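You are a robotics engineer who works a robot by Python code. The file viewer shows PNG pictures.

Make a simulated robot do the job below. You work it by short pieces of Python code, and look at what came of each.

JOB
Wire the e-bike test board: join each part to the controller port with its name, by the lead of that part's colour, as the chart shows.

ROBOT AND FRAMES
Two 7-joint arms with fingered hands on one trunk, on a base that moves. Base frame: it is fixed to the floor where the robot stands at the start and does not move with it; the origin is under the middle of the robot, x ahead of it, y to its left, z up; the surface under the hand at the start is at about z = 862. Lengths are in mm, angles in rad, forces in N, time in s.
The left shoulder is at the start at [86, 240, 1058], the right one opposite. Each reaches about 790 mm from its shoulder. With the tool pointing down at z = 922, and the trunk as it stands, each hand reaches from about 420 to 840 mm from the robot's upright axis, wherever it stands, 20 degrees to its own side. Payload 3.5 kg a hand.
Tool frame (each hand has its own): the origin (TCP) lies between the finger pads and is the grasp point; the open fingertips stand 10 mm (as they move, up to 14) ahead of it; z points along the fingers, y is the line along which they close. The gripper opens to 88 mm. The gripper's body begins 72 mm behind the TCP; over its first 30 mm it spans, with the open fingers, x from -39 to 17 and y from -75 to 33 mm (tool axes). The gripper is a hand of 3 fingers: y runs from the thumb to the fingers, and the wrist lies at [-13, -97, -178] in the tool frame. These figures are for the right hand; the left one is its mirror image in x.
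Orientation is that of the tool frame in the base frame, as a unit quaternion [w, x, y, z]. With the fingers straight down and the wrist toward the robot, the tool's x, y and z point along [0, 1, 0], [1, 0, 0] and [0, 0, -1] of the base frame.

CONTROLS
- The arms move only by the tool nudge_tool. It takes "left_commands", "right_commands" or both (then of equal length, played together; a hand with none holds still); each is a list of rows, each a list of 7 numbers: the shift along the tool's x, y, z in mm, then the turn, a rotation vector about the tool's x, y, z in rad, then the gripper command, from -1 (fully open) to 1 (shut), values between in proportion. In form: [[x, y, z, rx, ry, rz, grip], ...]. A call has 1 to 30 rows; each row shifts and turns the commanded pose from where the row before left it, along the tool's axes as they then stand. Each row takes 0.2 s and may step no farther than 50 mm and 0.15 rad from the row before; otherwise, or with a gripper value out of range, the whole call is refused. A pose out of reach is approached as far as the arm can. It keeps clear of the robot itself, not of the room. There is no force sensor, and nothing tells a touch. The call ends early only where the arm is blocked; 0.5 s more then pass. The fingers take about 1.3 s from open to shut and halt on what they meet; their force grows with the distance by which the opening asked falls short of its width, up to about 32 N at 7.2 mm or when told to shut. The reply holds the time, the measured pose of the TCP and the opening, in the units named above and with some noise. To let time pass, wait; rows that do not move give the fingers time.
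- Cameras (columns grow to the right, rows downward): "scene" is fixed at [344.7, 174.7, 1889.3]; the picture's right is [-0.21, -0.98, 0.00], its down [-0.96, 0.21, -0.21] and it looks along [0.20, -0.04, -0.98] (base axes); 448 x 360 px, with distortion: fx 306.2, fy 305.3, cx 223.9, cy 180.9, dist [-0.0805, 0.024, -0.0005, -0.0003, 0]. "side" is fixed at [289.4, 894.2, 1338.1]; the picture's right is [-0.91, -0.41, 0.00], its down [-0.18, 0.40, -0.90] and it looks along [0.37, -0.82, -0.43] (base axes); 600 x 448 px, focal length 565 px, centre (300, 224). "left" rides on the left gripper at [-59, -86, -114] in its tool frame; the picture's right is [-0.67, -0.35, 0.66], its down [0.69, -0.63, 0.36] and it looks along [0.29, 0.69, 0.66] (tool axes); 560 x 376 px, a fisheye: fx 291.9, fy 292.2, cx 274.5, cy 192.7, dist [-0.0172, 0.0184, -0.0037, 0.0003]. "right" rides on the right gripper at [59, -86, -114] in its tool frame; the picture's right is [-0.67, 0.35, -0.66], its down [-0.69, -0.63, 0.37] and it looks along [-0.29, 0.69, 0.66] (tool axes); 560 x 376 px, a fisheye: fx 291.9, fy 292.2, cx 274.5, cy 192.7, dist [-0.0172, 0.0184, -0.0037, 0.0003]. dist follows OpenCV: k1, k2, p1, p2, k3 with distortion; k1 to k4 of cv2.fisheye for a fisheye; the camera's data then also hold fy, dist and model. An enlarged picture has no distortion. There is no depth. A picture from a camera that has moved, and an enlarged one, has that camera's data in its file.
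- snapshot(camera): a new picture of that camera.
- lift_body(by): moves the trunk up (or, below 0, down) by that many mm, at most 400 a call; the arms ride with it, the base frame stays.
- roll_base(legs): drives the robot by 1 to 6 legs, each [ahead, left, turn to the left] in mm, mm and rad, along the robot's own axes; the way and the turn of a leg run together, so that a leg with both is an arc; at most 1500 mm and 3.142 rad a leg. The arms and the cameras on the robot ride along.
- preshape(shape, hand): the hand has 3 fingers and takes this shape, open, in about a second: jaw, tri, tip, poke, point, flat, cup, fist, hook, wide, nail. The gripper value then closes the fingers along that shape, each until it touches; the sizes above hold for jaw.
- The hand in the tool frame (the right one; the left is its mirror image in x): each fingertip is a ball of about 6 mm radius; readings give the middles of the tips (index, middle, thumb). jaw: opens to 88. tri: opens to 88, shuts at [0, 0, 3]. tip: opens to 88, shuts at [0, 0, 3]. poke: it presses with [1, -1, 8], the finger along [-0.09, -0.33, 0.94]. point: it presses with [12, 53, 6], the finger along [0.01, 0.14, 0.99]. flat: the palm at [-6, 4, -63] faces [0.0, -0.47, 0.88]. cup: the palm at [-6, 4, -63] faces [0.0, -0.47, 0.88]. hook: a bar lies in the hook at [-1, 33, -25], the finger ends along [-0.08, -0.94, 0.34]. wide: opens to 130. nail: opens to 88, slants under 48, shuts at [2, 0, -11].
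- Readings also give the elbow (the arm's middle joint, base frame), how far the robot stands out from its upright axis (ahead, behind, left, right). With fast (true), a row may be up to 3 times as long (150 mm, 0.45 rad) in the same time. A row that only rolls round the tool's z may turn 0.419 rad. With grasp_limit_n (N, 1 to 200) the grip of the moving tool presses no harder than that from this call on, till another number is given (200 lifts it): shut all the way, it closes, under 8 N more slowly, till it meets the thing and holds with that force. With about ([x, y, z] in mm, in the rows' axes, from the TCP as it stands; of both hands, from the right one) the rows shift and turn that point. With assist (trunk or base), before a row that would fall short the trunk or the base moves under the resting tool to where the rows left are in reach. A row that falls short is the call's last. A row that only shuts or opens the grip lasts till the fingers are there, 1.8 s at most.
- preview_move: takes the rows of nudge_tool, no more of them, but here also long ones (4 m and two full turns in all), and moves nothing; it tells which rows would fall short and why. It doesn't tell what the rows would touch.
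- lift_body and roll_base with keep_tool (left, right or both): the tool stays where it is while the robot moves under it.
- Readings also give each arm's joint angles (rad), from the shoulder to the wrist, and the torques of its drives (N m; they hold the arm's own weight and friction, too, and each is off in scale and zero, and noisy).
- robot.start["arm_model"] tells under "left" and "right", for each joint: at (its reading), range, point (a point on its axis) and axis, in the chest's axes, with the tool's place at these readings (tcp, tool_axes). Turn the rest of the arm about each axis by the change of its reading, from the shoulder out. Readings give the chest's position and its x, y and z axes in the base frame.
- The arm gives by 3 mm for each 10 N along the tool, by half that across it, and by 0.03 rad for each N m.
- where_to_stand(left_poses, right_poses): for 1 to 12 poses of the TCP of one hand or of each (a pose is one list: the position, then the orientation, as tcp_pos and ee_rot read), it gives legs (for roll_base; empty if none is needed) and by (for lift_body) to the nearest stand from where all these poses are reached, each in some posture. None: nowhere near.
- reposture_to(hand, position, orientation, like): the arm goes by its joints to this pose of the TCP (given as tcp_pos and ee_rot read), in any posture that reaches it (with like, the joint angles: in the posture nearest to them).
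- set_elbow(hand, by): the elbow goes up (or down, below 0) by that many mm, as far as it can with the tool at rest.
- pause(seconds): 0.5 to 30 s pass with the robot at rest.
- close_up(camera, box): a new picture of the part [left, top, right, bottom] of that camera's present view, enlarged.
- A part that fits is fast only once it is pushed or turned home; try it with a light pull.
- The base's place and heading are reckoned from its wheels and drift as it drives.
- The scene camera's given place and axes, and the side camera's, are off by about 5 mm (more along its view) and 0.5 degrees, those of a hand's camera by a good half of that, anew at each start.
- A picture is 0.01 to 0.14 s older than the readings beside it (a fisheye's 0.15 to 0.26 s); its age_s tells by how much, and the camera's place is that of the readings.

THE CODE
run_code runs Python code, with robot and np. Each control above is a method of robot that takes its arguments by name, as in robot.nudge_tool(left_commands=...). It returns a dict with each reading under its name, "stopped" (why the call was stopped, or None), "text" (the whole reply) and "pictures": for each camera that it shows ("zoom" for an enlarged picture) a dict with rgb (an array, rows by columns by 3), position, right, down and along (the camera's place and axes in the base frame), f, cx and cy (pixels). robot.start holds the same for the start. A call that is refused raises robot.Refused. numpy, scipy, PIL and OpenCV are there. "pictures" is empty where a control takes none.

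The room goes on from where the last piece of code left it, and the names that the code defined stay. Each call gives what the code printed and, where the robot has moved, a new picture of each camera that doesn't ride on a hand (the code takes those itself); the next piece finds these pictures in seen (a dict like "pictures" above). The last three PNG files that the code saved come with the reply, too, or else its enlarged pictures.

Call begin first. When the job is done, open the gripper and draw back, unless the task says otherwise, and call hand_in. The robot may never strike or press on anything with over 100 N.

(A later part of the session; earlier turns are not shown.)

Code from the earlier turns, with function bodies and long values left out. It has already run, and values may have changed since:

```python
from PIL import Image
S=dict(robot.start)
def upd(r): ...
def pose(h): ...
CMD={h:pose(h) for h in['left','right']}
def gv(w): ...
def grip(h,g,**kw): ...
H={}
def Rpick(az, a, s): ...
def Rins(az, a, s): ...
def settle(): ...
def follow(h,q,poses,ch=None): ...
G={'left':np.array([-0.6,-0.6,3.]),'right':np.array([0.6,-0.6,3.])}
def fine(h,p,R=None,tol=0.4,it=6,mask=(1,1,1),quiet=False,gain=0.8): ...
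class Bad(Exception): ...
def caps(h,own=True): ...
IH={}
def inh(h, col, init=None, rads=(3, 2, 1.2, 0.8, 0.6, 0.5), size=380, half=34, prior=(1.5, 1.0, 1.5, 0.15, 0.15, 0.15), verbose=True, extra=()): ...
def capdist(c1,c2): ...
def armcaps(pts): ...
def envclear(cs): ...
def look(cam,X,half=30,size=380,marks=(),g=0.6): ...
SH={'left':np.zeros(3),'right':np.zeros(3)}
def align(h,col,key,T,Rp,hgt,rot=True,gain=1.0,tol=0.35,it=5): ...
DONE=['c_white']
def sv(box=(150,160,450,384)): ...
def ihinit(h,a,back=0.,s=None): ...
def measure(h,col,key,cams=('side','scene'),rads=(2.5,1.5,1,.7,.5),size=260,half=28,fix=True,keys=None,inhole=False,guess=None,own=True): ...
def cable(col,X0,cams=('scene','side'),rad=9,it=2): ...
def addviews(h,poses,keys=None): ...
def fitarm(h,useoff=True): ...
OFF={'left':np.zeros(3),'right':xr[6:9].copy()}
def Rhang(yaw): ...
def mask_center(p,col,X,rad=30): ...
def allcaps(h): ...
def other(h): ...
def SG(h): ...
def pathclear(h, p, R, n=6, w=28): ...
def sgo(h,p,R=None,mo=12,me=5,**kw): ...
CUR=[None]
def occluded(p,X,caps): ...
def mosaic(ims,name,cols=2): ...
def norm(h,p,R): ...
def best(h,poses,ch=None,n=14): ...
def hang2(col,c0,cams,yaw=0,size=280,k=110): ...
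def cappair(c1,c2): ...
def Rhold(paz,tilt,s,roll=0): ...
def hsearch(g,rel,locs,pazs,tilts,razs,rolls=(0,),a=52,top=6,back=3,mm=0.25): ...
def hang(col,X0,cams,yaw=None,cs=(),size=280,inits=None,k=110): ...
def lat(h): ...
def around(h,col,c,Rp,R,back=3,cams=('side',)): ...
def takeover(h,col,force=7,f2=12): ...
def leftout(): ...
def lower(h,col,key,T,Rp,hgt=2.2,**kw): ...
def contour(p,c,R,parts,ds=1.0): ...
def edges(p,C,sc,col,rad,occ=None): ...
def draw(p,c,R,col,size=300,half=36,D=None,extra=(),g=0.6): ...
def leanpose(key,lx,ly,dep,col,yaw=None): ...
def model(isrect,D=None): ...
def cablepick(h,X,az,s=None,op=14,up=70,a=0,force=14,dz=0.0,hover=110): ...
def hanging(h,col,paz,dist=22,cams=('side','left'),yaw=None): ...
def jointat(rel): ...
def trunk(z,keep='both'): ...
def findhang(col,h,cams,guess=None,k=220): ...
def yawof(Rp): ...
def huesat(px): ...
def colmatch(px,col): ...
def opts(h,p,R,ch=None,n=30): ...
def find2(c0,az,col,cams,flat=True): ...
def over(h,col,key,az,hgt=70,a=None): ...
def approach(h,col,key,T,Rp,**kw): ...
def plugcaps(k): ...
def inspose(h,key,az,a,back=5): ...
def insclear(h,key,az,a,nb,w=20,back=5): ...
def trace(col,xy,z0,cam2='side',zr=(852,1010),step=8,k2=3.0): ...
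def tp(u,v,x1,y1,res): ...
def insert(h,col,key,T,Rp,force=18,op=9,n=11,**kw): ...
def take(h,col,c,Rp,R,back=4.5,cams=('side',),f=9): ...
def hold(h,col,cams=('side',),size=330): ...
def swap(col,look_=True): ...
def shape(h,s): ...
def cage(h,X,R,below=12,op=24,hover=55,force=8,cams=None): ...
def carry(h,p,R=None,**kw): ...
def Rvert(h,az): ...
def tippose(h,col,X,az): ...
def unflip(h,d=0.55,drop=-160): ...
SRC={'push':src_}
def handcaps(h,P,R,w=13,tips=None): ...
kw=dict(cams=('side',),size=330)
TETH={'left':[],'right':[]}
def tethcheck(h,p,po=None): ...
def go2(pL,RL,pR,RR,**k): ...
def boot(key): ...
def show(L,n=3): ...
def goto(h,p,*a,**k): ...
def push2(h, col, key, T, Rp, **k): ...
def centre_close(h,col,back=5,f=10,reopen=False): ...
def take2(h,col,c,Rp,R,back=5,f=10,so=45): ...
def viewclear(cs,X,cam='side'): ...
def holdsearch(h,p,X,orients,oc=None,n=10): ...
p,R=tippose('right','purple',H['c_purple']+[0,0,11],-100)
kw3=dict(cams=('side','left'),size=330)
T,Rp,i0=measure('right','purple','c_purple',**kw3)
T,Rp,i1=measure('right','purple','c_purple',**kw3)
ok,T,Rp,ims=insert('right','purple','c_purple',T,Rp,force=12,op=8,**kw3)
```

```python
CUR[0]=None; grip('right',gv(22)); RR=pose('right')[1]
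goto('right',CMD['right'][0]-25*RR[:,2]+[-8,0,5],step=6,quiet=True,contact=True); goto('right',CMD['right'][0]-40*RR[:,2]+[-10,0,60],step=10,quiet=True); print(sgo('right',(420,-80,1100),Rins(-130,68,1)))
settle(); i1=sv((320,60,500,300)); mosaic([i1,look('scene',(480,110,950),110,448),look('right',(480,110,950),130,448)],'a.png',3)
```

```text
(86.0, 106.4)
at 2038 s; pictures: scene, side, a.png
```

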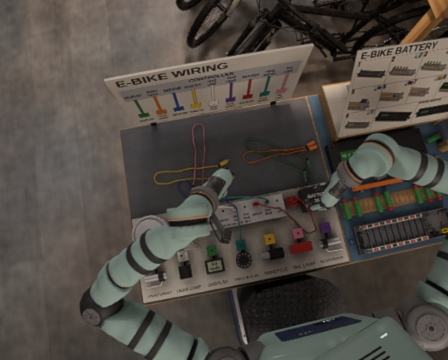

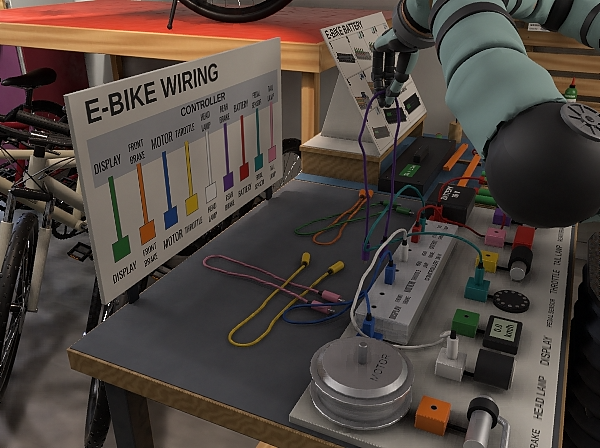

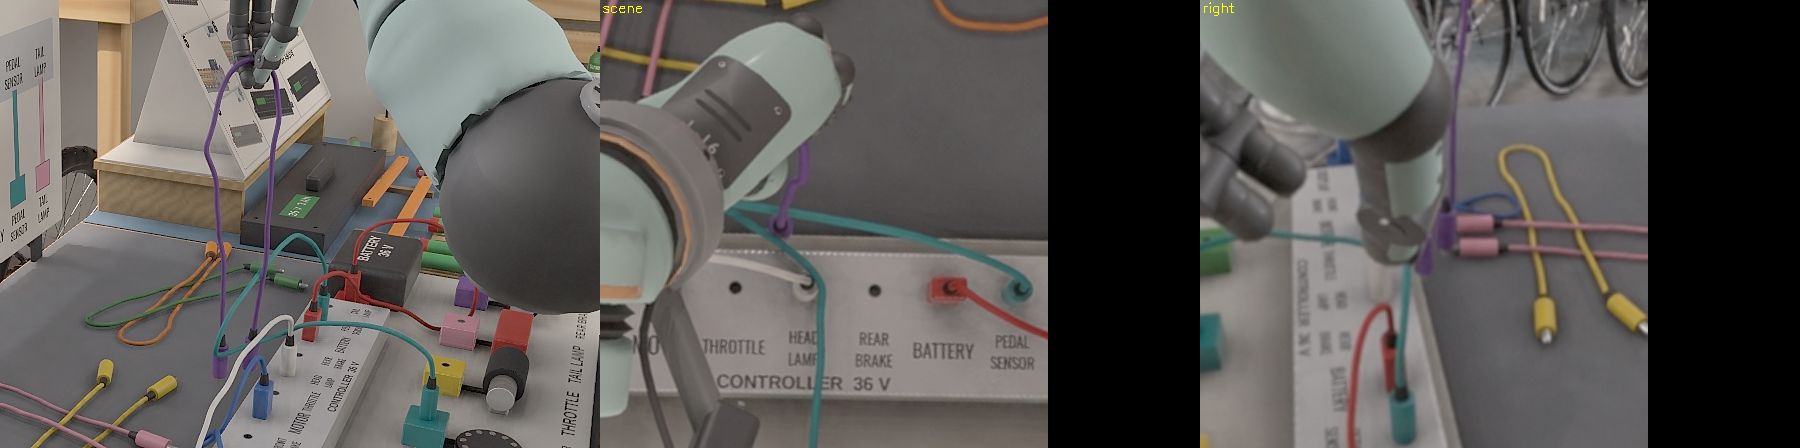

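```python
print(sgo('left',(492,140,1290),step=4)); settle(); i1=sv((320,60,500,300))
print(sgo('left',(560,70,1270),step=5)); upd(robot.pause(seconds=5)); P=pose('left')[0]
mosaic([i1,look('side',P-[0,0,170],170,448),look('scene',P-[0,0,170],170,448),look('left',P,45,448)],'a.png',4)
```

```text
(200.6, 222.7)
(193.0, 225.8)
at 2061 s; pictures: scene, side, a.png
```

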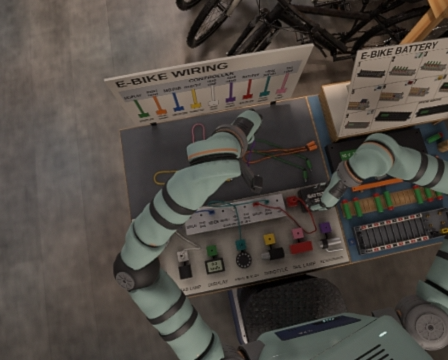

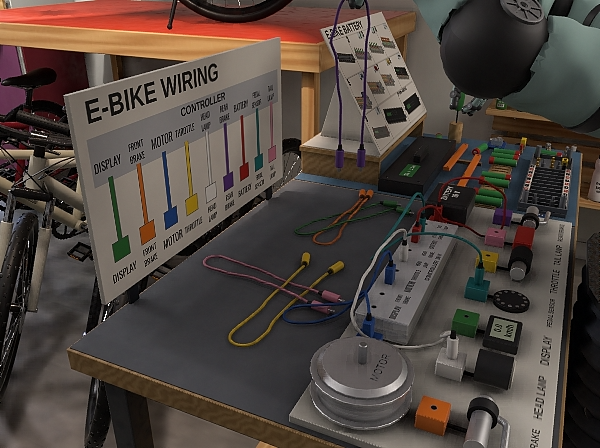

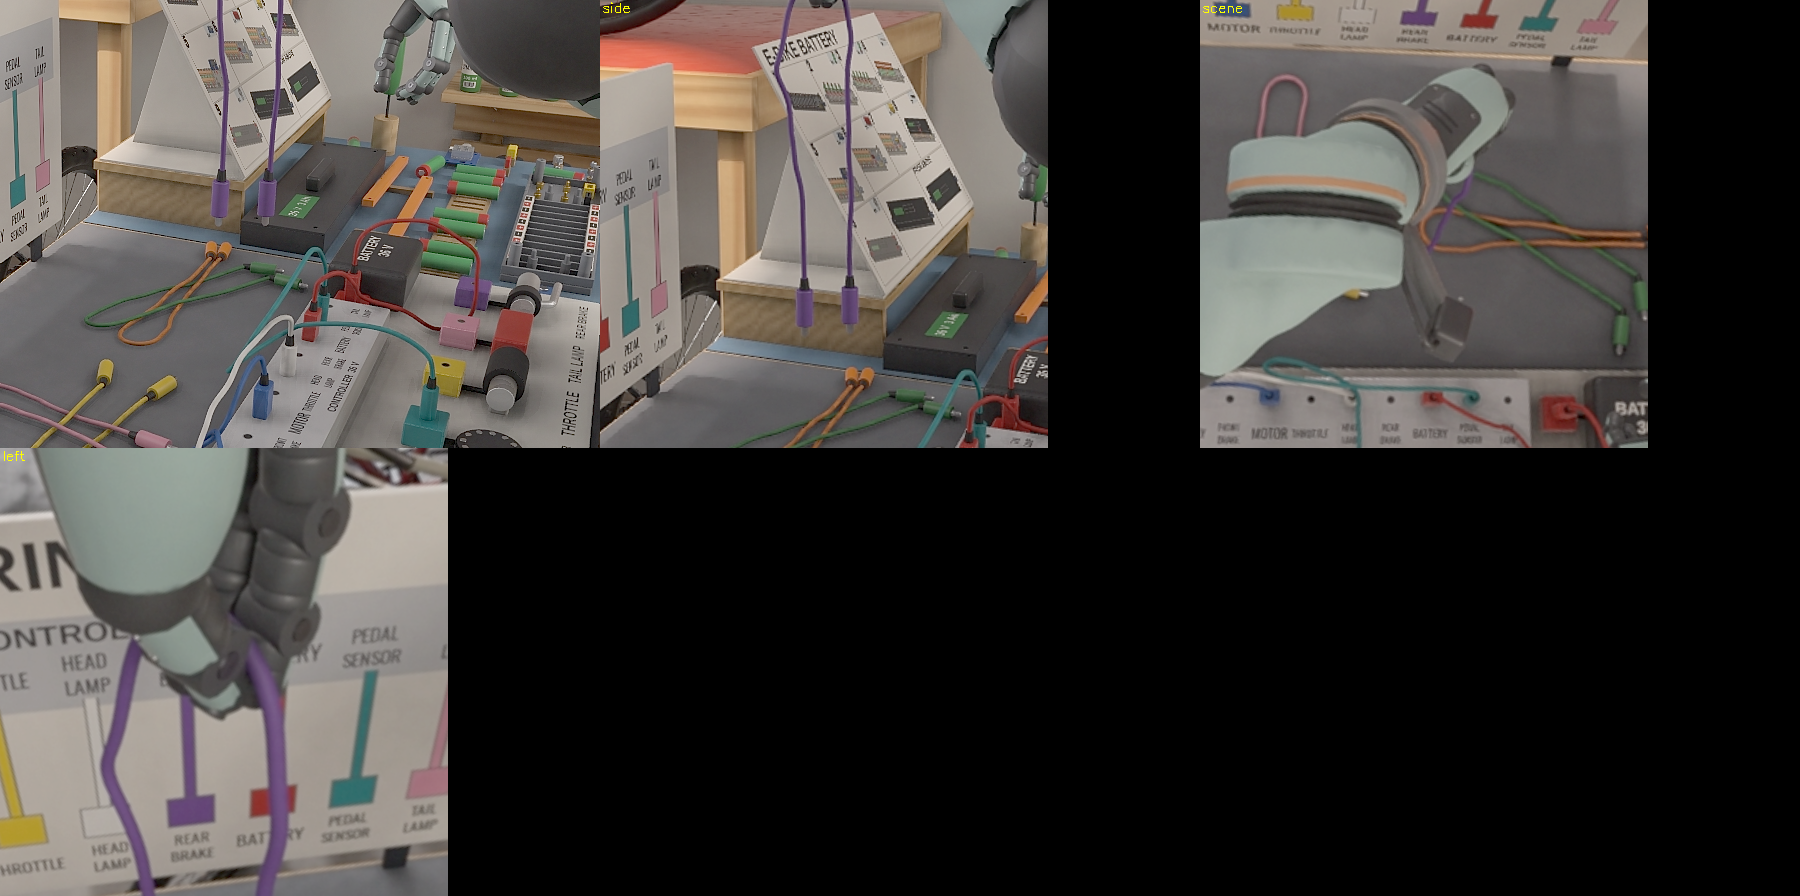

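```python
c,Rp,i1=hang('purple',(540,58,1030),('side','left','right'),size=260,k=110,inits=[(540,58,1030),(535,70,1035),(545,45,1025)]); mosaic(i1,'b.png',3)
def trial(h,col,c,az,a,bias,back,f=12,so=0):
    R=Rins(az,a,SG(h)); zt=R[:,2].copy(); zt[2]=0; zt/=np.linalg.norm(zt); tg=c-OFF[h]+[0,0,back]+bias*zt-R@G[h]
    grip(h,gv(26))
    if so: print(sgo(h,tg-zt*so,R,mo=8,step=15))
    goto(h,tg,R,step=6,quiet=True); fine(h,tg,tol=0.8,it=2,quiet=True); upd(robot.pause(seconds=2)); i0=look('side',c,30,240)
    grip(h,1,grasp_limit_n=5); upd(robot.pause(seconds=1)); grip(h,1,grasp_limit_n=f); out=[]
    for t in(0.5,3,4):
        upd(robot.pause(seconds=t)); tp_=np.array(S[h+'_fingertips']); out.append('w%.1f y(%.0f,%.0f,%.0f)'%(S[h+'_grip_width'],*tp_[:,1]))
    print('a',a,'bias',bias,'back',back,(pose(h)[0]-tg).round(1),out); return [i0,look('side',c,30,240),look(h,c,30,240)]
ims=trial('right','purple',c,-115,68,0,3,so=45)+trial('right','purple',c,-115,68,3,3)+trial('right','purple',c,-115,76,3,3)+trial('right','purple',c,-115,76,0,3)
mosaic(ims,'a.png',6)
```

```text
hang [ 545.4   64.9 1036.4] lean [-0.6  0.6] yaw 0.0 ['125/145', '101/157', '83/177'] [array([-0.4, -0.2, -0.1]), array([-0.7,  0.4,  0.3])]
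(84.8, 99.5)
a 68 bias 0 back 3 [-0.8  0.5  0.9] ['w2.2 y(4,11,-8)', 'w3.1 y(2,11,-9)', 'w3.1 y(3,11,-8)']
a 68 bias 3 back 3 [-0.3 -1.4  0.9] ['w2.8 y(8,10,-7)', 'w2.8 y(8,10,-7)', 'w2.6 y(8,10,-7)']
a 76 bias 3 back 3 [ 0.1  0.5 -0.6] ['w3.2 y(6,9,-10)', 'w3.0 y(6,9,-10)', 'w3.0 y(5,8,-10)']
a 76 bias 0 back 3 [-0.9  0.1  0. ] ['w3.7 y(3,13,-6)', 'w4.3 y(5,12,-5)', 'w4.4 y(4,13,-8)']
at 2137 s; pictures: scene, side, b.png, a.png
```

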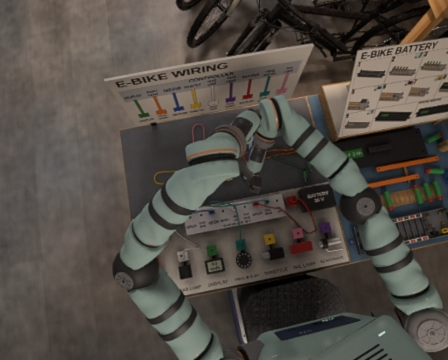

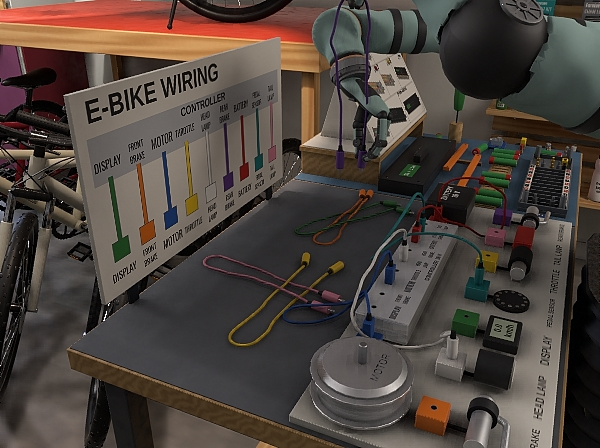

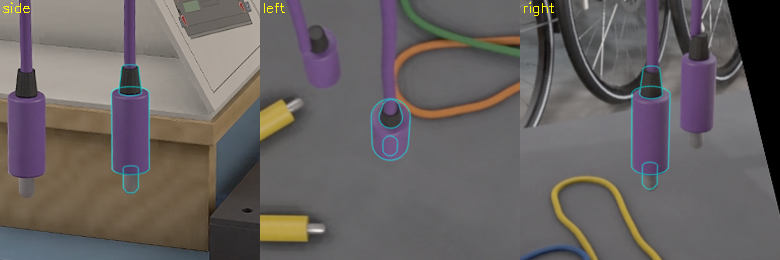

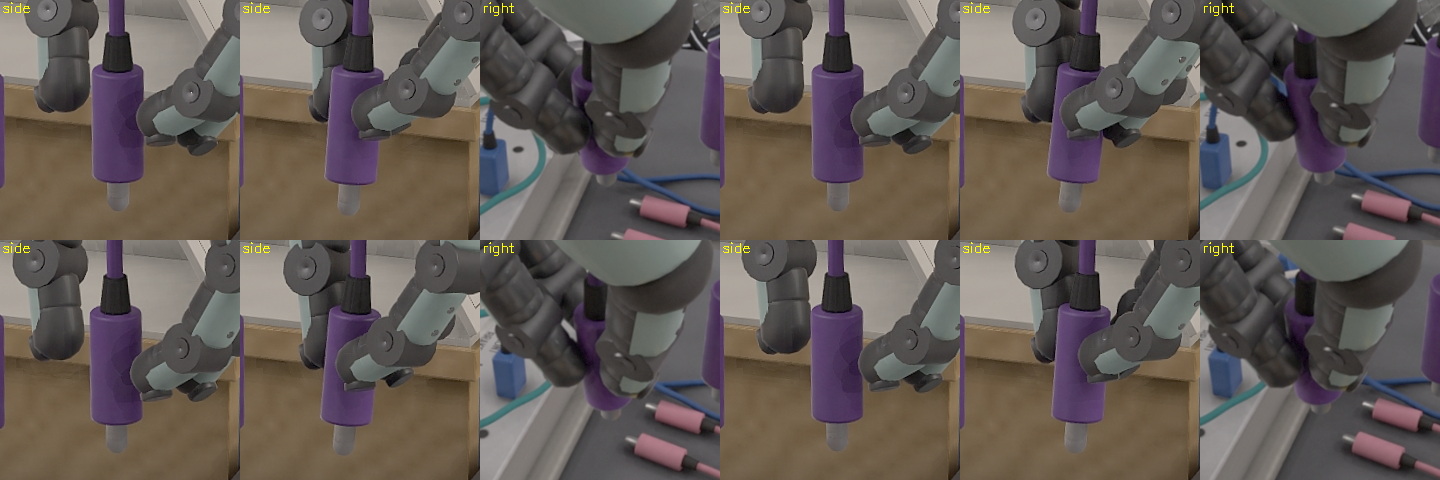

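```python
def take3(h,col,c,az,a=77,bias=3.5,back=3.5,f=11,so=45):
    R=Rins(az,a,SG(h)); zt=R[:,2].copy(); zt[2]=0; zt/=np.linalg.norm(zt)
    for i in range(5):
        tg=c-OFF[h]+[0,0,back]+bias*zt-R@G[h]; grip(h,gv(26))
        if so and i==0: print(sgo(h,tg-zt*so,R,mo=8,step=15))
        goto(h,tg,R,step=6,quiet=True); fine(h,tg,tol=0.8,it=2,quiet=True); upd(robot.pause(seconds=1.5))
        P,RR=pose(h); SH[h]=OFF[h].copy(); IH[h]=(RR.T@(c-OFF[h]-P),RR.T@Rhang(0)); i0=inh(h,col,size=260,prior=(3,3,3,.02,.02,.02),rads=(4,3,2,1.2,.8,.6),verbose=False); l=lat(h)
        if abs(l[0])>7 or abs(l[1]-back)>6: Image.fromarray(i0).save('a.png'); raise Bad('plug not between the fingers %s'%(l,))
        grip(h,1,grasp_limit_n=5); upd(robot.pause(seconds=1)); grip(h,1,grasp_limit_n=f); ts=[]
        for k in range(4): settle(); ts.append(S[h+'_fingertips'])
        y=np.mean(ts,0)[:,1]; df=y[1]-y[0]; print('bias %.1f lat %s y %s w %.1f'%(bias,np.round(l,1),y.round(1),S[h+'_grip_width']))
        if abs(df)<=2.6 and y[:2].mean()-y[2]>13: break
        bias+=np.clip(0.45*df,-3,3)
    else: raise Bad('no even grip')
    Rt=Rpick(0,min(a+4,88),SG(h)).T; IH[h]=(np.array([0,(y[:2].mean()+y[2])/2+0.8,3.])+back*Rt[:,0],Rt)
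    return [i0]+hold(h,col,size=260)
ims=take3('right','purple',c,-115,so=0); mosaic(ims,'a.png',3)
```

```text
Traceback (most recent call last):
  File "code265", line 6, in take3
    goto(h,tg,R,step=6,quiet=True); fine(h,tg,tol=0.8,it=2,quiet=True); upd(robot.pause(seconds=1.5))
                                    ~~~~^^^^^^^^^^^^^^^^^^^^^^^^^^^^^^
  File "code19", line 9, in fine
    goto(h,c,R,quiet=True)
    ~~~~^^^^^^^^^^^^^^^^^^
  File "code240", line 3, in goto
    try: return goto0(h,p,*a,**k)
                ~~~~~^^^^^^^^^^^^
  File "code20", line 16, in goto
    rebase(h); raise Bad(r['text'])
               ^^^^^^^^^^^^^^^^^^^^
Bad: time_s: 2140.7
left_tcp_pos: [562.3, 72.3, 1271.1]
left_ee_rot: [0.076, 0.903, 0.421, 0.038]
left_grip_width: 0.0
left_shape: tri
left_fingertips: [[-6.4, 2.5, 1.9], [6.5, -1.1, 2.9], [-1.3, -1.2, 2.7]]
left_joint angles: [1.834, 0.895, -0.787, 1.438, 2.026, -1.688, 0.822]
left_joint torques: [18.28, 3.25, 5.52, -0.26, -0.08, 0.24, 0.06]
left_elbow: [332.5, 352.8, 1262.8]
right_tcp_pos: [544.9, 66.4, 1043.5]
right_ee_rot: [0.105, -0.532, 0.838, 0.067]
right_grip_width: 26.9
right_shape: tri
right_fingertips: [[6.8, 18.0, 2.5], [-7.1, 19.3, 2.8], [0.4, -20.1, 2.5]]
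right_joint angles: [1.899, 0.094, -1.473, 0.215, -1.478, 2.279, 0.136]
right_joint torques: [13.68, 5.05, 1.29, -1.87, 0.42, 0.25, -0.04]
right_elbow: [351.9, -118.3, 1198.0]
right hand out of reach, approached as far as the arm can: row 1 (row 1: the arm is stretched; short by 4.0 mm and 0.0 rad)
right joints allow a turn about the tool's z of: [0.0, 0.0]
trunk travel left (down, up): [-229.0, 226.0]
robot x, y, heading: [-0.2, 3.5, 0.004]
stands out: [673.0, 230.0, 430.0, 310.0]
chest position: [16.6, 0.2, 1151.2]
chest axes: [[0.9903, -0.0001, -0.1393], [0.0, 1.0, -0.001], [0.1393, 0.001, 0.9903]]
at 2141 s; pictures: scene, side
```

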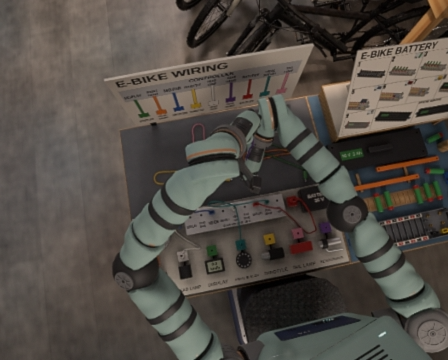

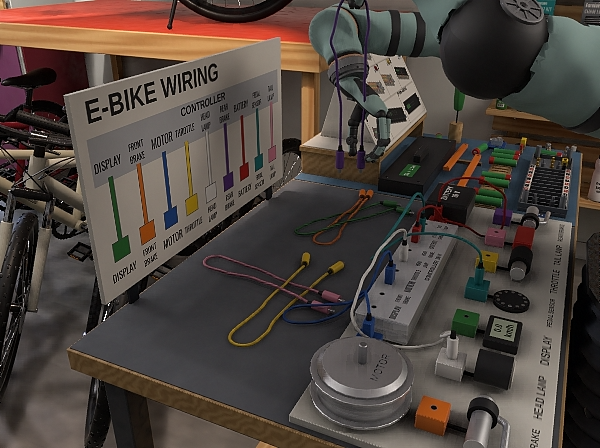

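```python
import inspect
print(SRC['push']); print(SRC['finish'])
print(pose('left')[0],pose('right')[0],S['left_joint angles'],S['right_joint angles'],S['left_elbow'],S['right_elbow'],OFF,SH,DONE)
```

```text
    full=tiplen(col)-13.85; zt=pose(h)[1][:,2].copy(); zt[2]=0; zt/=max(np.linalg.norm(zt),0.55); e0=perr(h)[0][2]; allims=[]; dep=H[key][2]-T[2]
    for i in range(n):
        if dep<1.0: d=np.r_[-(T-H[key])[:2]*0.8,-min(3.5,1.8-dep)]
        else:
            lat=np.clip(Rp[:2,0]*15*0.9,-1.5,1.5); big=np.degrees(np.linalg.norm(Rp[:2,0]))>3.5; s=0.7 if big else step
            d=np.r_[lat+zt[:2]*ff*s*(dep<4),-s]
        c=LAST['c']; z0=pose(h)[0]; nud(h,d); mv=pose(h)[0]-z0
        g=c+(mv if dep<0 else [0,0,0.5*mv[2]])
        T,Rp,ims=measure(h,col,key,inhole=dep>1.0,guess=(g,Rp),fix=dep<0,**kw); allims.append(ims); dep=H[key][2]-T[2]
        tp_=np.array(S[h+'_fingertips'])
        if SHAPE[h]=='tri' and (tp_[:2,1].min()<0.5 or min(int(i.split('/')[0]) for i in LAST['info'])<12): print('grip or fit doubtful',tp_.tolist()); break
        if dep>full-0.45 or perr(h)[0][2]-e0>emax: break
        if dep<1.0 and i>=3: print('not entering'); break
    print('depth %.1f of %.1f'%(dep,full)); return T,Rp,allims

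    zt=pose(h)[1][:,2].copy(); zt[2]=0; zt/=max(np.linalg.norm(zt),0.55)
    nud(h,np.r_[np.clip(Rp[:2,0]*13,-1,1),-0.7]); up=perr(h)[0][2]-e0+2.0
    nud(h,np.r_[-zt[:2]*1.0,up]); nud(h,[0,0,1.8]); print('pull test:',end=' ')
    T,Rp,ims=measure(h,col,key,inhole=True,guess=(LAST['c'],LAST['R']),fix=False,**kw); dep=H[key][2]-T[2]; full=tiplen(col)-13.85
    nud(h,np.r_[zt[:2]*0.6,-5.5]); nud(h,[0,0,2.5])
    if dep<full-1.5: print('NOT HELD'); return False,ims
    grip(h,gv(WID(col)+op)); settle(); RR=pose(h)[1]
    goto(h,CMD[h][0]-back*RR[:,2]+[0,0,4],step=6,contact=True,quiet=True); goto(h,CMD[h][0]-10*RR[:,2]+[0,0,55],step=12,quiet=True); settle()
    if key not in DONE: DONE.append(key)
    setobs(); return True,ims

[ 562.3   72.3 1271.1] [ 544.9   66.4 1043.5] [1.834, 0.895, -0.787, 1.438, 2.026, -1.688, 0.822] [1.899, 0.094, -1.473, 0.215, -1.478, 2.279, 0.136] [332.5, 352.8, 1262.8] [351.9, -118.3, 1198.0] {'left': array([0., 0., 0.]), 'right': array([1.28, 1.17, 0.47])} {'left': array([ 0.89, -1.27,  0.24]), 'right': array([0.93, 2.25, 0.8 ])} ['c_white', 'c_blue', 'p_blue', 'p_white', 'c_red', 'p_red', 'c_teal', 'p_teal']
at 2141 s; pictures: none, as the robot has not moved
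```

```python
c=np.array([545.4,64.9,1036.4])
i1=look('side',c,90,500); i2=look('right',c,60,500); i3=look('scene',c,120,500)
mosaic([i1,i2,i3],'a.png',3)
for X in [(545,65,1036),(520,40,1036),(500,20,1036),(500,40,1036),(480,40,1036)]:
    ps=[(np.array(X,float)+[0,0,3],Rins(az,77,1)) for az in(-90,-100,-115,-130,-145)]
    m,Q=best('right',ps); print(X,m.round(2))
print(S['chest position'])
```

```text
(545, 65, 1036) [-1.   -1.   -1.    0.68  0.88]
(520, 40, 1036) [-1.    0.43  0.77  0.91  1.  ]
(500, 20, 1036) [0.49 0.76 0.94 1.02 1.12]
(500, 40, 1036) [0.51 0.73 0.87 0.95 1.07]
(480, 40, 1036) [0.61 0.78 0.93 1.03 1.05]
[16.6, 0.2, 1151.2]
at 2142 s; pictures: a.png
```

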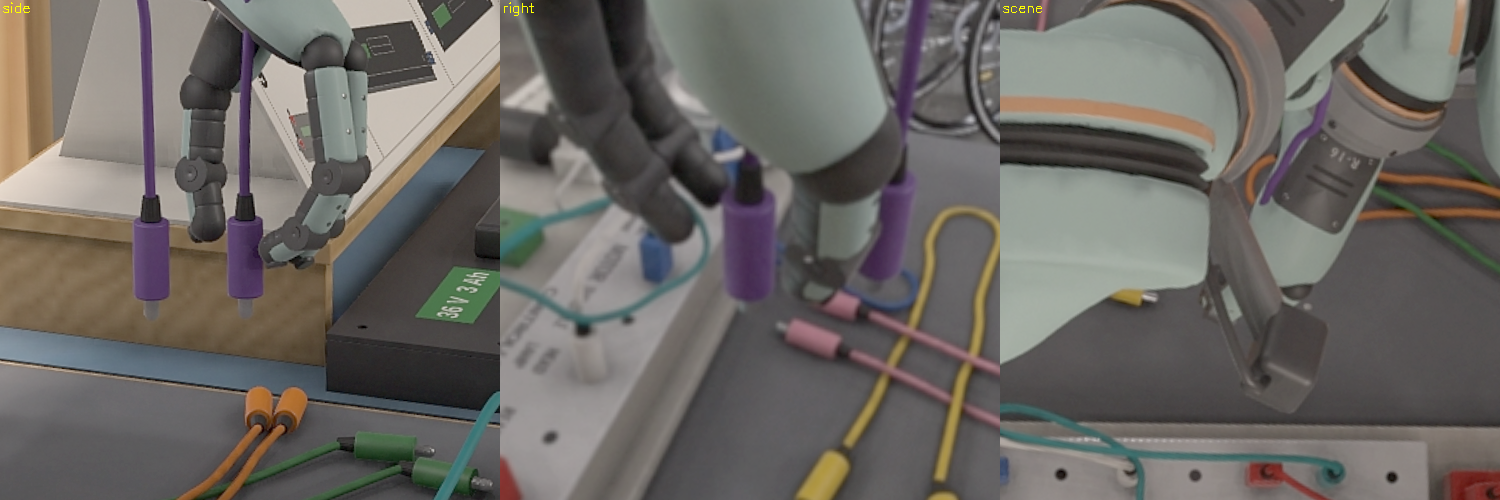

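```python
P,R=pose('right'); zt=R[:,2].copy(); zt[2]=0; zt/=np.linalg.norm(zt)
goto('right',P-zt*50,R,step=8,quiet=True); settle()
print(pose('right')[0],S['right_joint angles'])
d=np.array([-45,-35,0.])
pL,RL=CMD['left']; pR,RR=CMD['right']
print(follow('left',S['left_joint angles'],[(pL+d,RL)])[0][:3])
print(follow('right',S['right_joint angles'],[(pR+d,RR)])[0][:3])
go2(pL+d,RL,pR+d,RR,step=8)
upd(robot.pause(seconds=3))
c,Rp,ims=findhang('purple','left',('side','right'),guess=np.array([545.4,64.9,1036.4])+d)
mosaic(ims+[look('side',c,90,312)],'a.png',3)
```

```text
[ 525.    19.9 1044.7] [1.796, 0.469, -1.33, 0.894, -1.414, 1.976, 0.536]
(np.float64(0.8391326497673024), np.float64(4.238409851267333e-13), array([ 1.87,  0.9 , -0.82,  1.61,  2.02, -1.69,  1.01]))
(np.float64(0.9701459960745642), np.float64(3.4718584939120394e-13), array([ 1.72,  0.68, -1.28,  1.29, -1.36,  1.83,  0.75]))
go2 62 86 0.0 26.9 [1.7 1.6]
rough [ 513.6   32.2 1040. ] [14.1 14.1]
hang [ 502.    27.3 1033.8] lean [-1.4  6.2] yaw 0.1 ['140/147', '6/141'] [array([0.3, 1. , 1.3])]
at 2153 s; pictures: scene, side, a.png
```

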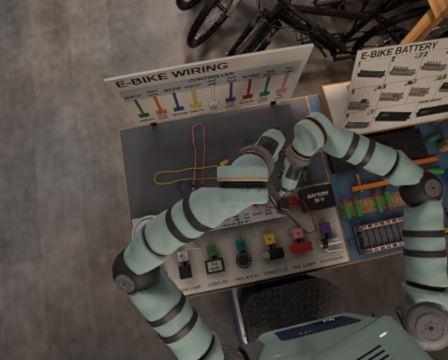

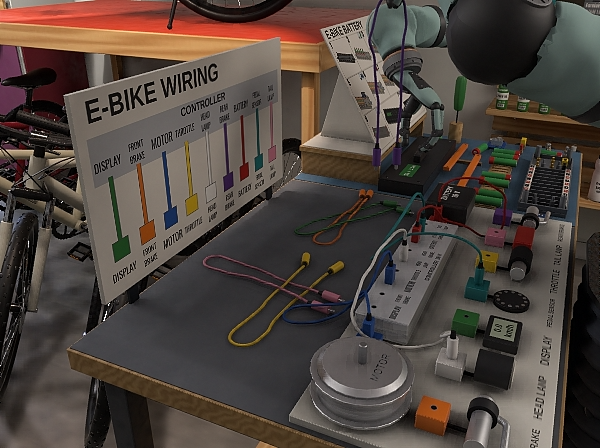

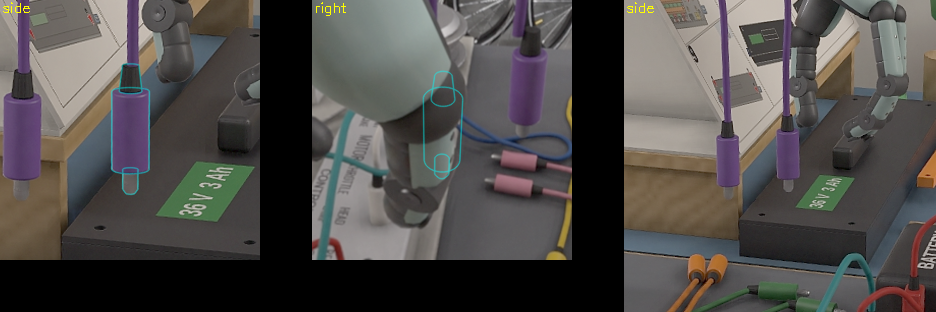

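```python
c=np.array([501.2,30.6,1035.0])
ims=take3('right','purple',c,-115,so=0)
mosaic(ims+[look('side',c,60,312)],'a.png',4)
```

```text
bias 3.5 lat [ 1.3 -1.1 -2.2] y [ 1.5  9.8 -7. ] w 4.4
Traceback (most recent call last):
  File "code271", line 2, in <module>
    ims=take3('right','purple',c,-115,so=0)
  File "code265", line 8, in take3
    if abs(l[0])>7 or abs(l[1]-back)>6: Image.fromarray(i0).save('a.png'); raise Bad('plug not between the fingers %s'%(l,))
                                                                           ^^^^^^^^^^^^^^^^^^^^^^^^^^^^^^^^^^^^^^^^^^^^^^^^^
Bad: plug not between the fingers (-20.1273787286039, -2.8637864429929722, -10.607606354899312)
at 2171 s; pictures: scene, side, a.png
```

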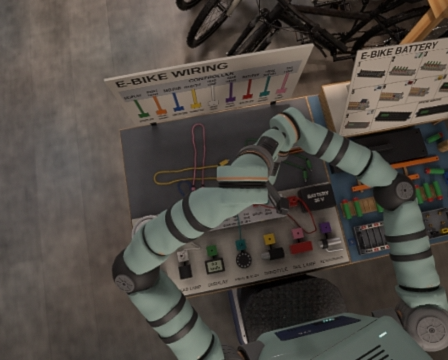

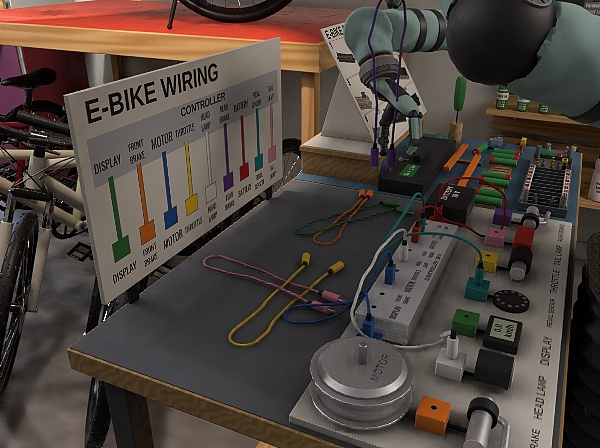

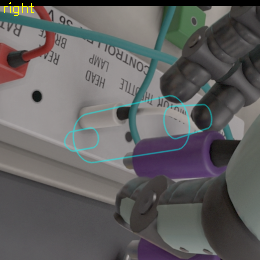

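```python
upd(robot.pause(seconds=2))
print(pose('right')[0],CMD['right'][0],S['right_fingertips'],S['right_grip_width'],S['right_joint angles'])
mosaic([look('side',c,60,500),look('right',c,50,500),look('side',[510,40,1150],150,500)],'a.png',3)
```

```text
[ 503.    33.9 1041. ] [ 501.93   35.64 1040.2 ] [[7.2, 18.2, 3.2], [-8.5, 19.2, 2.9], [0.1, -18.9, 2.8]] 25.0 [1.78, 0.485, -1.306, 1.016, -1.401, 1.904, 0.665]
at 2173 s; pictures: scene, side, a.png
```

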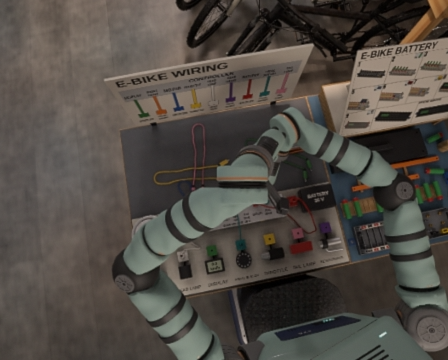

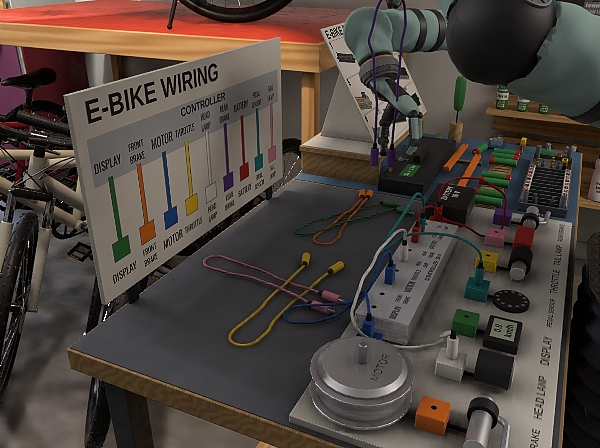

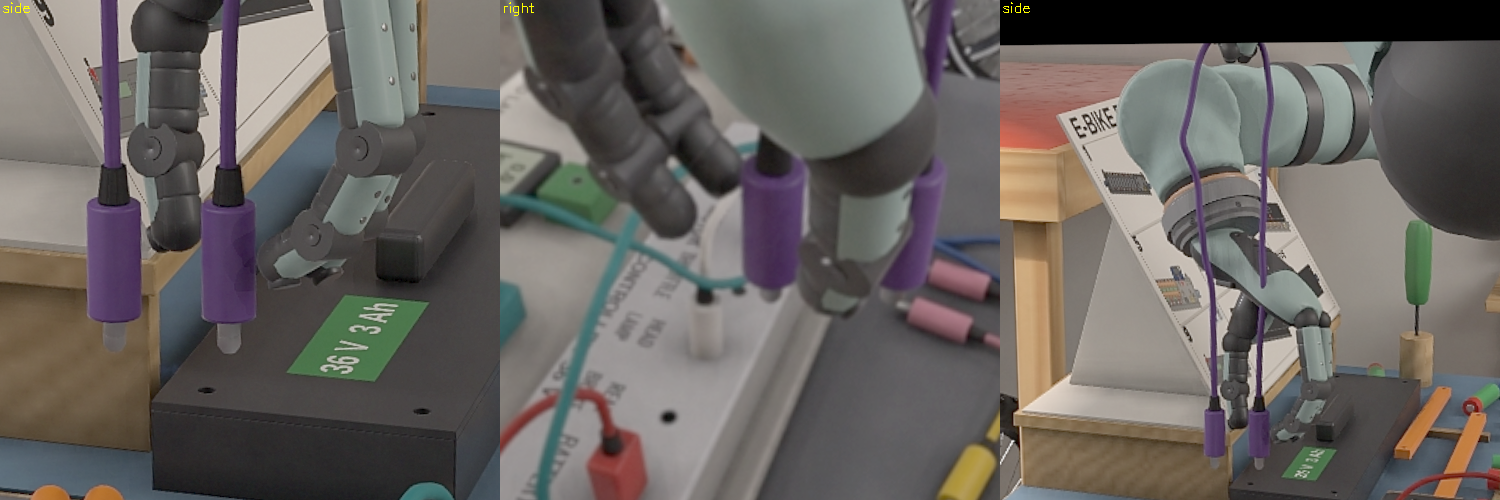

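```python
cs=[(a+OFF['right'],b+OFF['right'],r-1.5) for a,b,r in caps('right')]
c2,Rp,ims=hang('purple',c,('side','right'),cs=cs,size=400,inits=[c,c+[3,8,0],c+[3,-8,0],c+[-2,10,3]])
mosaic(ims,'a.png',3)
P,RR=pose('right'); print(RR.T@(c2-P-OFF['right']))
```

```text
hang [ 503.5   42.6 1036.4] lean [-0.7  2.1] yaw 0.0 ['123/146', '56/131'] [array([-0.3,  0.3,  0.3])]
[-5.17  3.88  6.42]
at 2173 s; pictures: a.png
```

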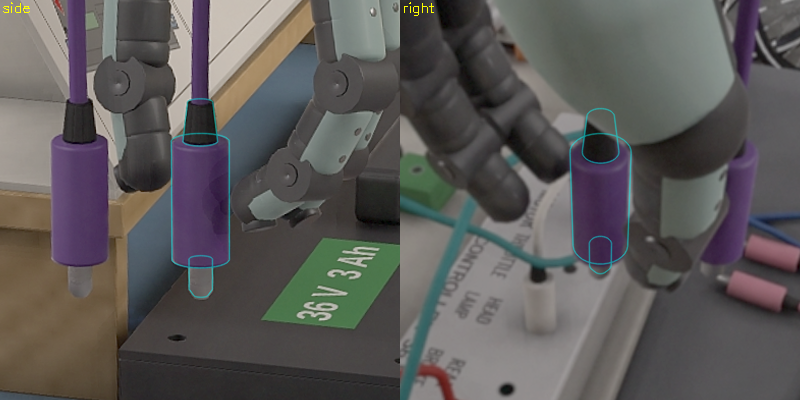

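```python
P,R=pose('right'); zt=R[:,2].copy(); zt[2]=0; zt/=np.linalg.norm(zt)
Rn=Rins(-115,71,1)
goto('right',CMD['right'][0]-zt*18,Rn,step=4,quiet=True); upd(robot.pause(seconds=3))
cs=[(a+OFF['right'],b+OFF['right'],r-1.5) for a,b,r in caps('right')]
c2,Rp,ims=hang('purple',c,('side','right'),cs=cs,size=400,inits=[c,c+[3,8,0],c+[3,-8,0],c+[-2,10,3]])
mosaic(ims+[look('side',[510,40,1150],150,480)],'a.png',3)
P,RR=pose('right'); print(RR.T@(c2-P-OFF['right']),S['right_joint angles'])
```

```text
hang [ 500.1   29.2 1036. ] lean [-1.1  3.2] yaw 0.0 ['140/149', '34/137'] [array([-0.2,  0.4,  0.5])]
[-8.55  0.52  8.91] [1.702, 0.613, -1.229, 1.222, -1.377, 1.77, 0.733]
at 2180 s; pictures: scene, side, a.png
```

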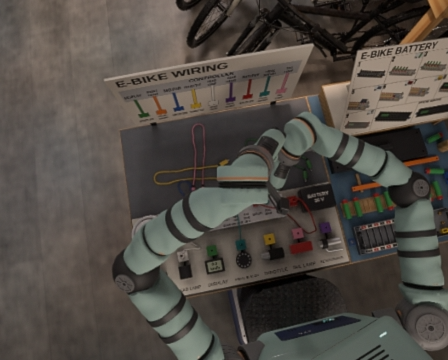

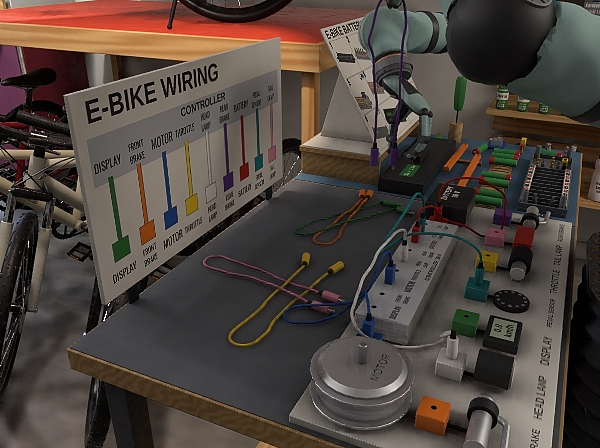

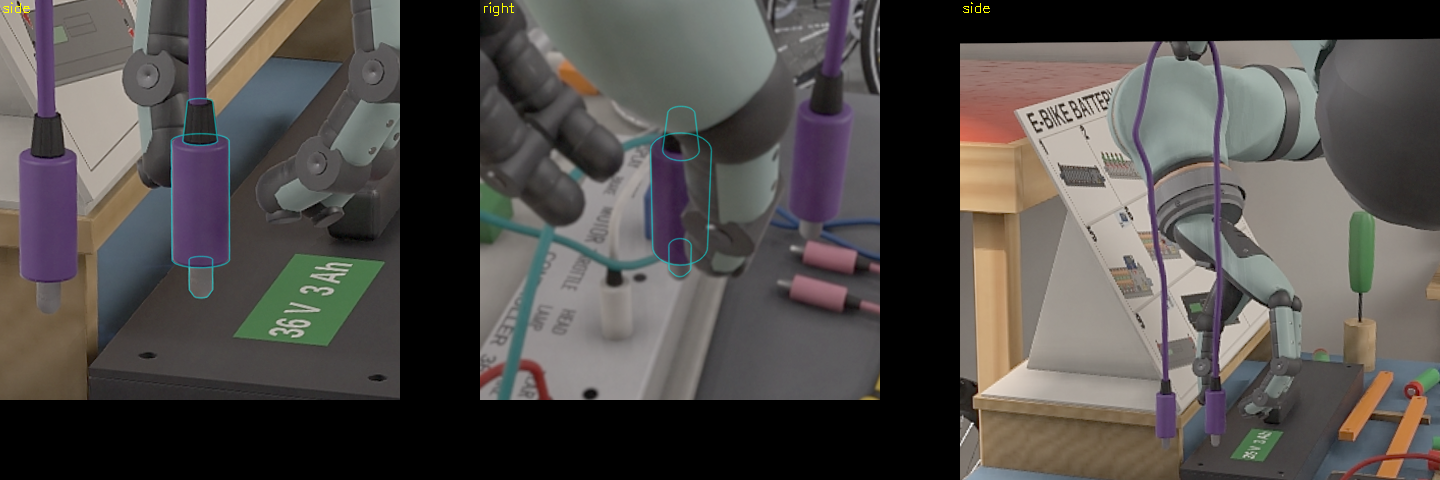

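```python
def intool(h,col,c,cams=('side',),size=300):
    cs=[(a+OFF[h],b+OFF[h],r-1.5) for a,b,r in caps(h)]; P,RR=pose(h); zt=RR[:,2]*[1,1,0]; zt/=np.linalg.norm(zt)
    c2,Rp,ims=hang(col,c,tuple(cams)+(h,),cs=cs,size=size,inits=[c,c+6*zt,c-5*zt])
    ct=RR.T@(c2-P-OFF[h]); d=RR.T@Rp[:,0]; q=ct+d*(3-ct[2])/d[2]; print(' in tool',ct.round(1),'at tips',q.round(1)); return c2,Rp,ct,q,ims
def take4(h,col,c,az,a=72,x0=-0.3,back=3.5,f=11,so=45,cams=('side',),tries=3):
    R=Rins(az,a,SG(h)); zt=R[:,2]*[1,1,0]; zt/=np.linalg.norm(zt); sx=1 if h=='right' else -1; c=np.array(c,float)
    tg=c-OFF[h]+[0,0,back]-R@G[h]; grip(h,gv(26))
    if so: print(sgo(h,tg-zt*so,R,mo=8,step=15))
    for t in range(tries):
        for i in range(3):
            goto(h,tg,R,step=6,quiet=True); fine(h,tg,tol=0.8,it=2,quiet=True); upd(robot.pause(seconds=1.5))
            c,Rp,ct,q,ims=intool(h,col,c,cams); e=np.array([q[0]-sx*x0,q[1]-0.8,0]); mosaic(ims,'a.png',3)
            if np.abs(e).max()>12: raise Bad('plug not between the fingers')
            if abs(e[0])<1.5 and abs(e[1])<3.5: break
            w=R@e; w[2]=0; tg=tg+w
        else: raise Bad('cannot centre')
        grip(h,1,grasp_limit_n=5); upd(robot.pause(seconds=1)); grip(h,1,grasp_limit_n=f); ts=[]
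        for k in range(4): settle(); ts.append(S[h+'_fingertips'])
        y=np.mean(ts,0)[:,1]; df=y[1]-y[0]; print('x0 %.1f y %s w %.1f'%(x0,y.round(1),S[h+'_grip_width']))
        if abs(df)<=2.6 and y[:2].mean()-y[2]>13: break
        x0+=np.clip(0.45*df,-2.5,2.5); grip(h,gv(26))
    else: raise Bad('no even grip')
    SH[h]=OFF[h].copy(); Rt=Rpick(0,min(a+4,88),SG(h)).T; IH[h]=(np.array([0,(y[:2].mean()+y[2])/2+0.8,3.])+back*Rt[:,0],Rt)
    return ims+hold(h,col,size=300)
ims=take4('right','purple',c2,-115,a=71,so=0)
mosaic(ims,'a.png',4)
```

```text
hang [ 500.1   29.9 1035.9] lean [-0.2  0.3] yaw 0.0 ['117/146', '70/138'] [array([-1.4, -0.1,  0.4])]
 in tool [-1.3  0.1  6.7] at tips [-2.5  0.   3. ]
hang [ 499.1   33.1 1037. ] lean [-0.2 -0.3] yaw 0.1 ['101/146', '97/135'] [array([-1.8,  1.1,  2.1])]
 in tool [-0.6  2.9  5.8] at tips [-1.6  2.9  3. ]
x0 -0.3 y [ 8.2  8.2 -9.8] w 3.7
hold [ 500.1   32.  1036. ] a=77 side=-1 lat [ 0.6  4.4 -0.7] tips along [-2.4 -3.6] radial [11.3 10. ] opp 131 w 3.7 ['64/133', '86/147'] sh [-0.3  1.3  1.2]
at 2191 s; pictures: scene, side, a.png
```

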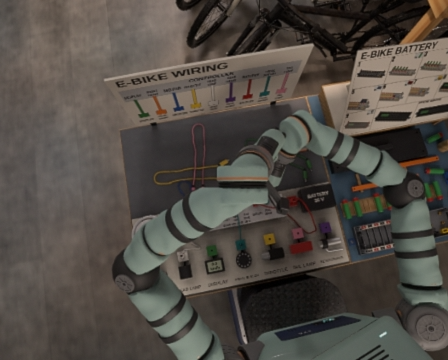

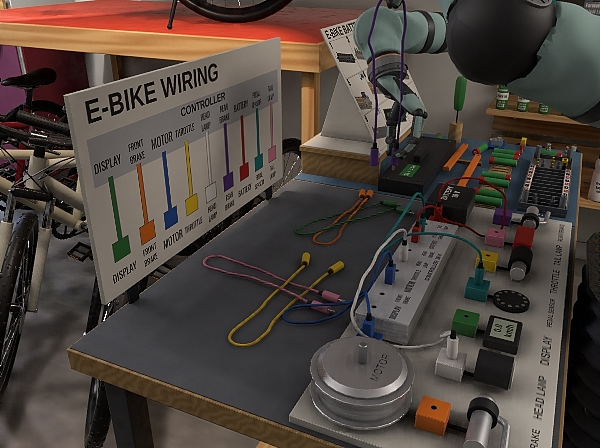

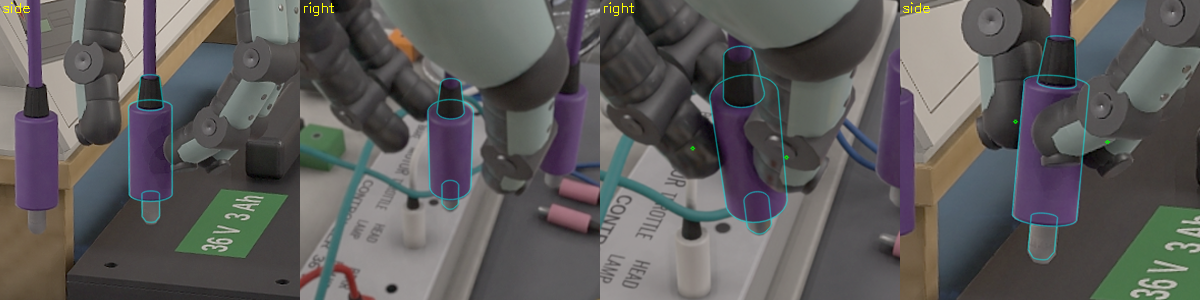

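```python
h='right';col='purple';key='c_purple'; print(H[key])
pL,RL=CMD['left']
way=[tippose(h,col,X,-100) for X in [(412,76,1018),(412,76,908),H[key]+[0,0,10],H[key]-[0,0,8]]]
for o in follow(h,S['right_joint angles'],way): print(round(o[0],2),round(o[1],1),o[2].round(2),o[3][3].round(0))
wl=[(np.array(p,float),RL) for p in[(450,105,1265),(460,120,1215),(485,130,1215)]]
fl=follow('left',S['left_joint angles'],wl); fr=follow(h,S['right_joint angles'],way)
for o in fl: print(round(o[0],2),round(o[1],1),o[2].round(2),o[3][3].round(0))
for i,j in[(0,0),(1,1),(2,2),(2,3)]:
    cl=handcaps('left',*wl[i],4)+armcaps(fl[i][3]); cr=handcaps('right',*way[j],8)+armcaps(fr[j][3])
    print(i,j,'cap',round(capdist(cl,cr)),'view',round(viewclear(cl,H[key]+[0,0,15])),round(viewclear(cl,H[key]+[0,0,15],'scene')),'env',round(envclear(cr[6:])))
print(pL,S['left_elbow'])
```

```text
[452.8   80.46 897.06]
0.85 0.0 [ 1.8   0.45 -1.29  1.27 -1.34  1.87  0.69] [ 375. -227. 1207.]
0.79 0.0 [ 1.64  0.39 -1.39  1.26 -1.39  1.7   0.67] [ 377. -226. 1147.]
0.69 0.0 [ 1.68  0.29 -1.44  0.98 -1.38  1.83  0.46] [ 374. -193. 1152.]
0.67 0.0 [ 1.66  0.27 -1.46  0.96 -1.38  1.81  0.45] [ 373. -190. 1142.]
0.6 0.0 [ 1.8   1.19 -0.74  1.92  2.18 -1.68  1.07] [ 285.  426. 1270.]
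0.5 0.0 [ 1.63  1.24 -0.72  2.01  2.07 -1.57  1.01] [ 277.  446. 1240.]
0.59 0.0 [ 1.61  1.22 -0.72  1.92  2.06 -1.56  0.92] [ 282.  444. 1233.]
0 0 cap 37 view 123 -4 env 102
1 1 cap 84 view 95 13 env 32
2 2 cap 94 view 89 27 env 17
2 3 cap 107 view 89 27 env 13
[ 515.   35. 1270.] [333.6, 347.6, 1274.8]
at 2191 s; pictures: none, as the robot has not moved
```

```python
TETH['left']=[('other',330)]; TETH['right']=[('other',330)]
go2(np.array([475,120,1268.]),RL,*way[0],step=8)
settle(); print(S['right_grip_width'],S['right_fingertips'])
ims=hold(h,col,size=300)
mosaic(ims+[look('right',H[key]+[-20,0,40],90,400),look('side',H[key]+[-20,0,100],130,400)],'a.png',4)
```

```text
go2 38 84 0.0 5.8 [2.6 0.8]
5.6 [[7.9, 7.2, 2.4], [-7.3, 7.6, 4.3], [-0.9, -10.5, 2.5]]
hold [ 412.    74.3 1040.7] a=75 side=2 lat [-0.5  3.9  0.2] tips along [-2.1 -4.8] radial [ 9.9 11.4] opp 133 w 5.6 ['50/133', '109/148'] sh [0.9 1.3 0.5]
at 2196 s; pictures: scene, side, a.png
```

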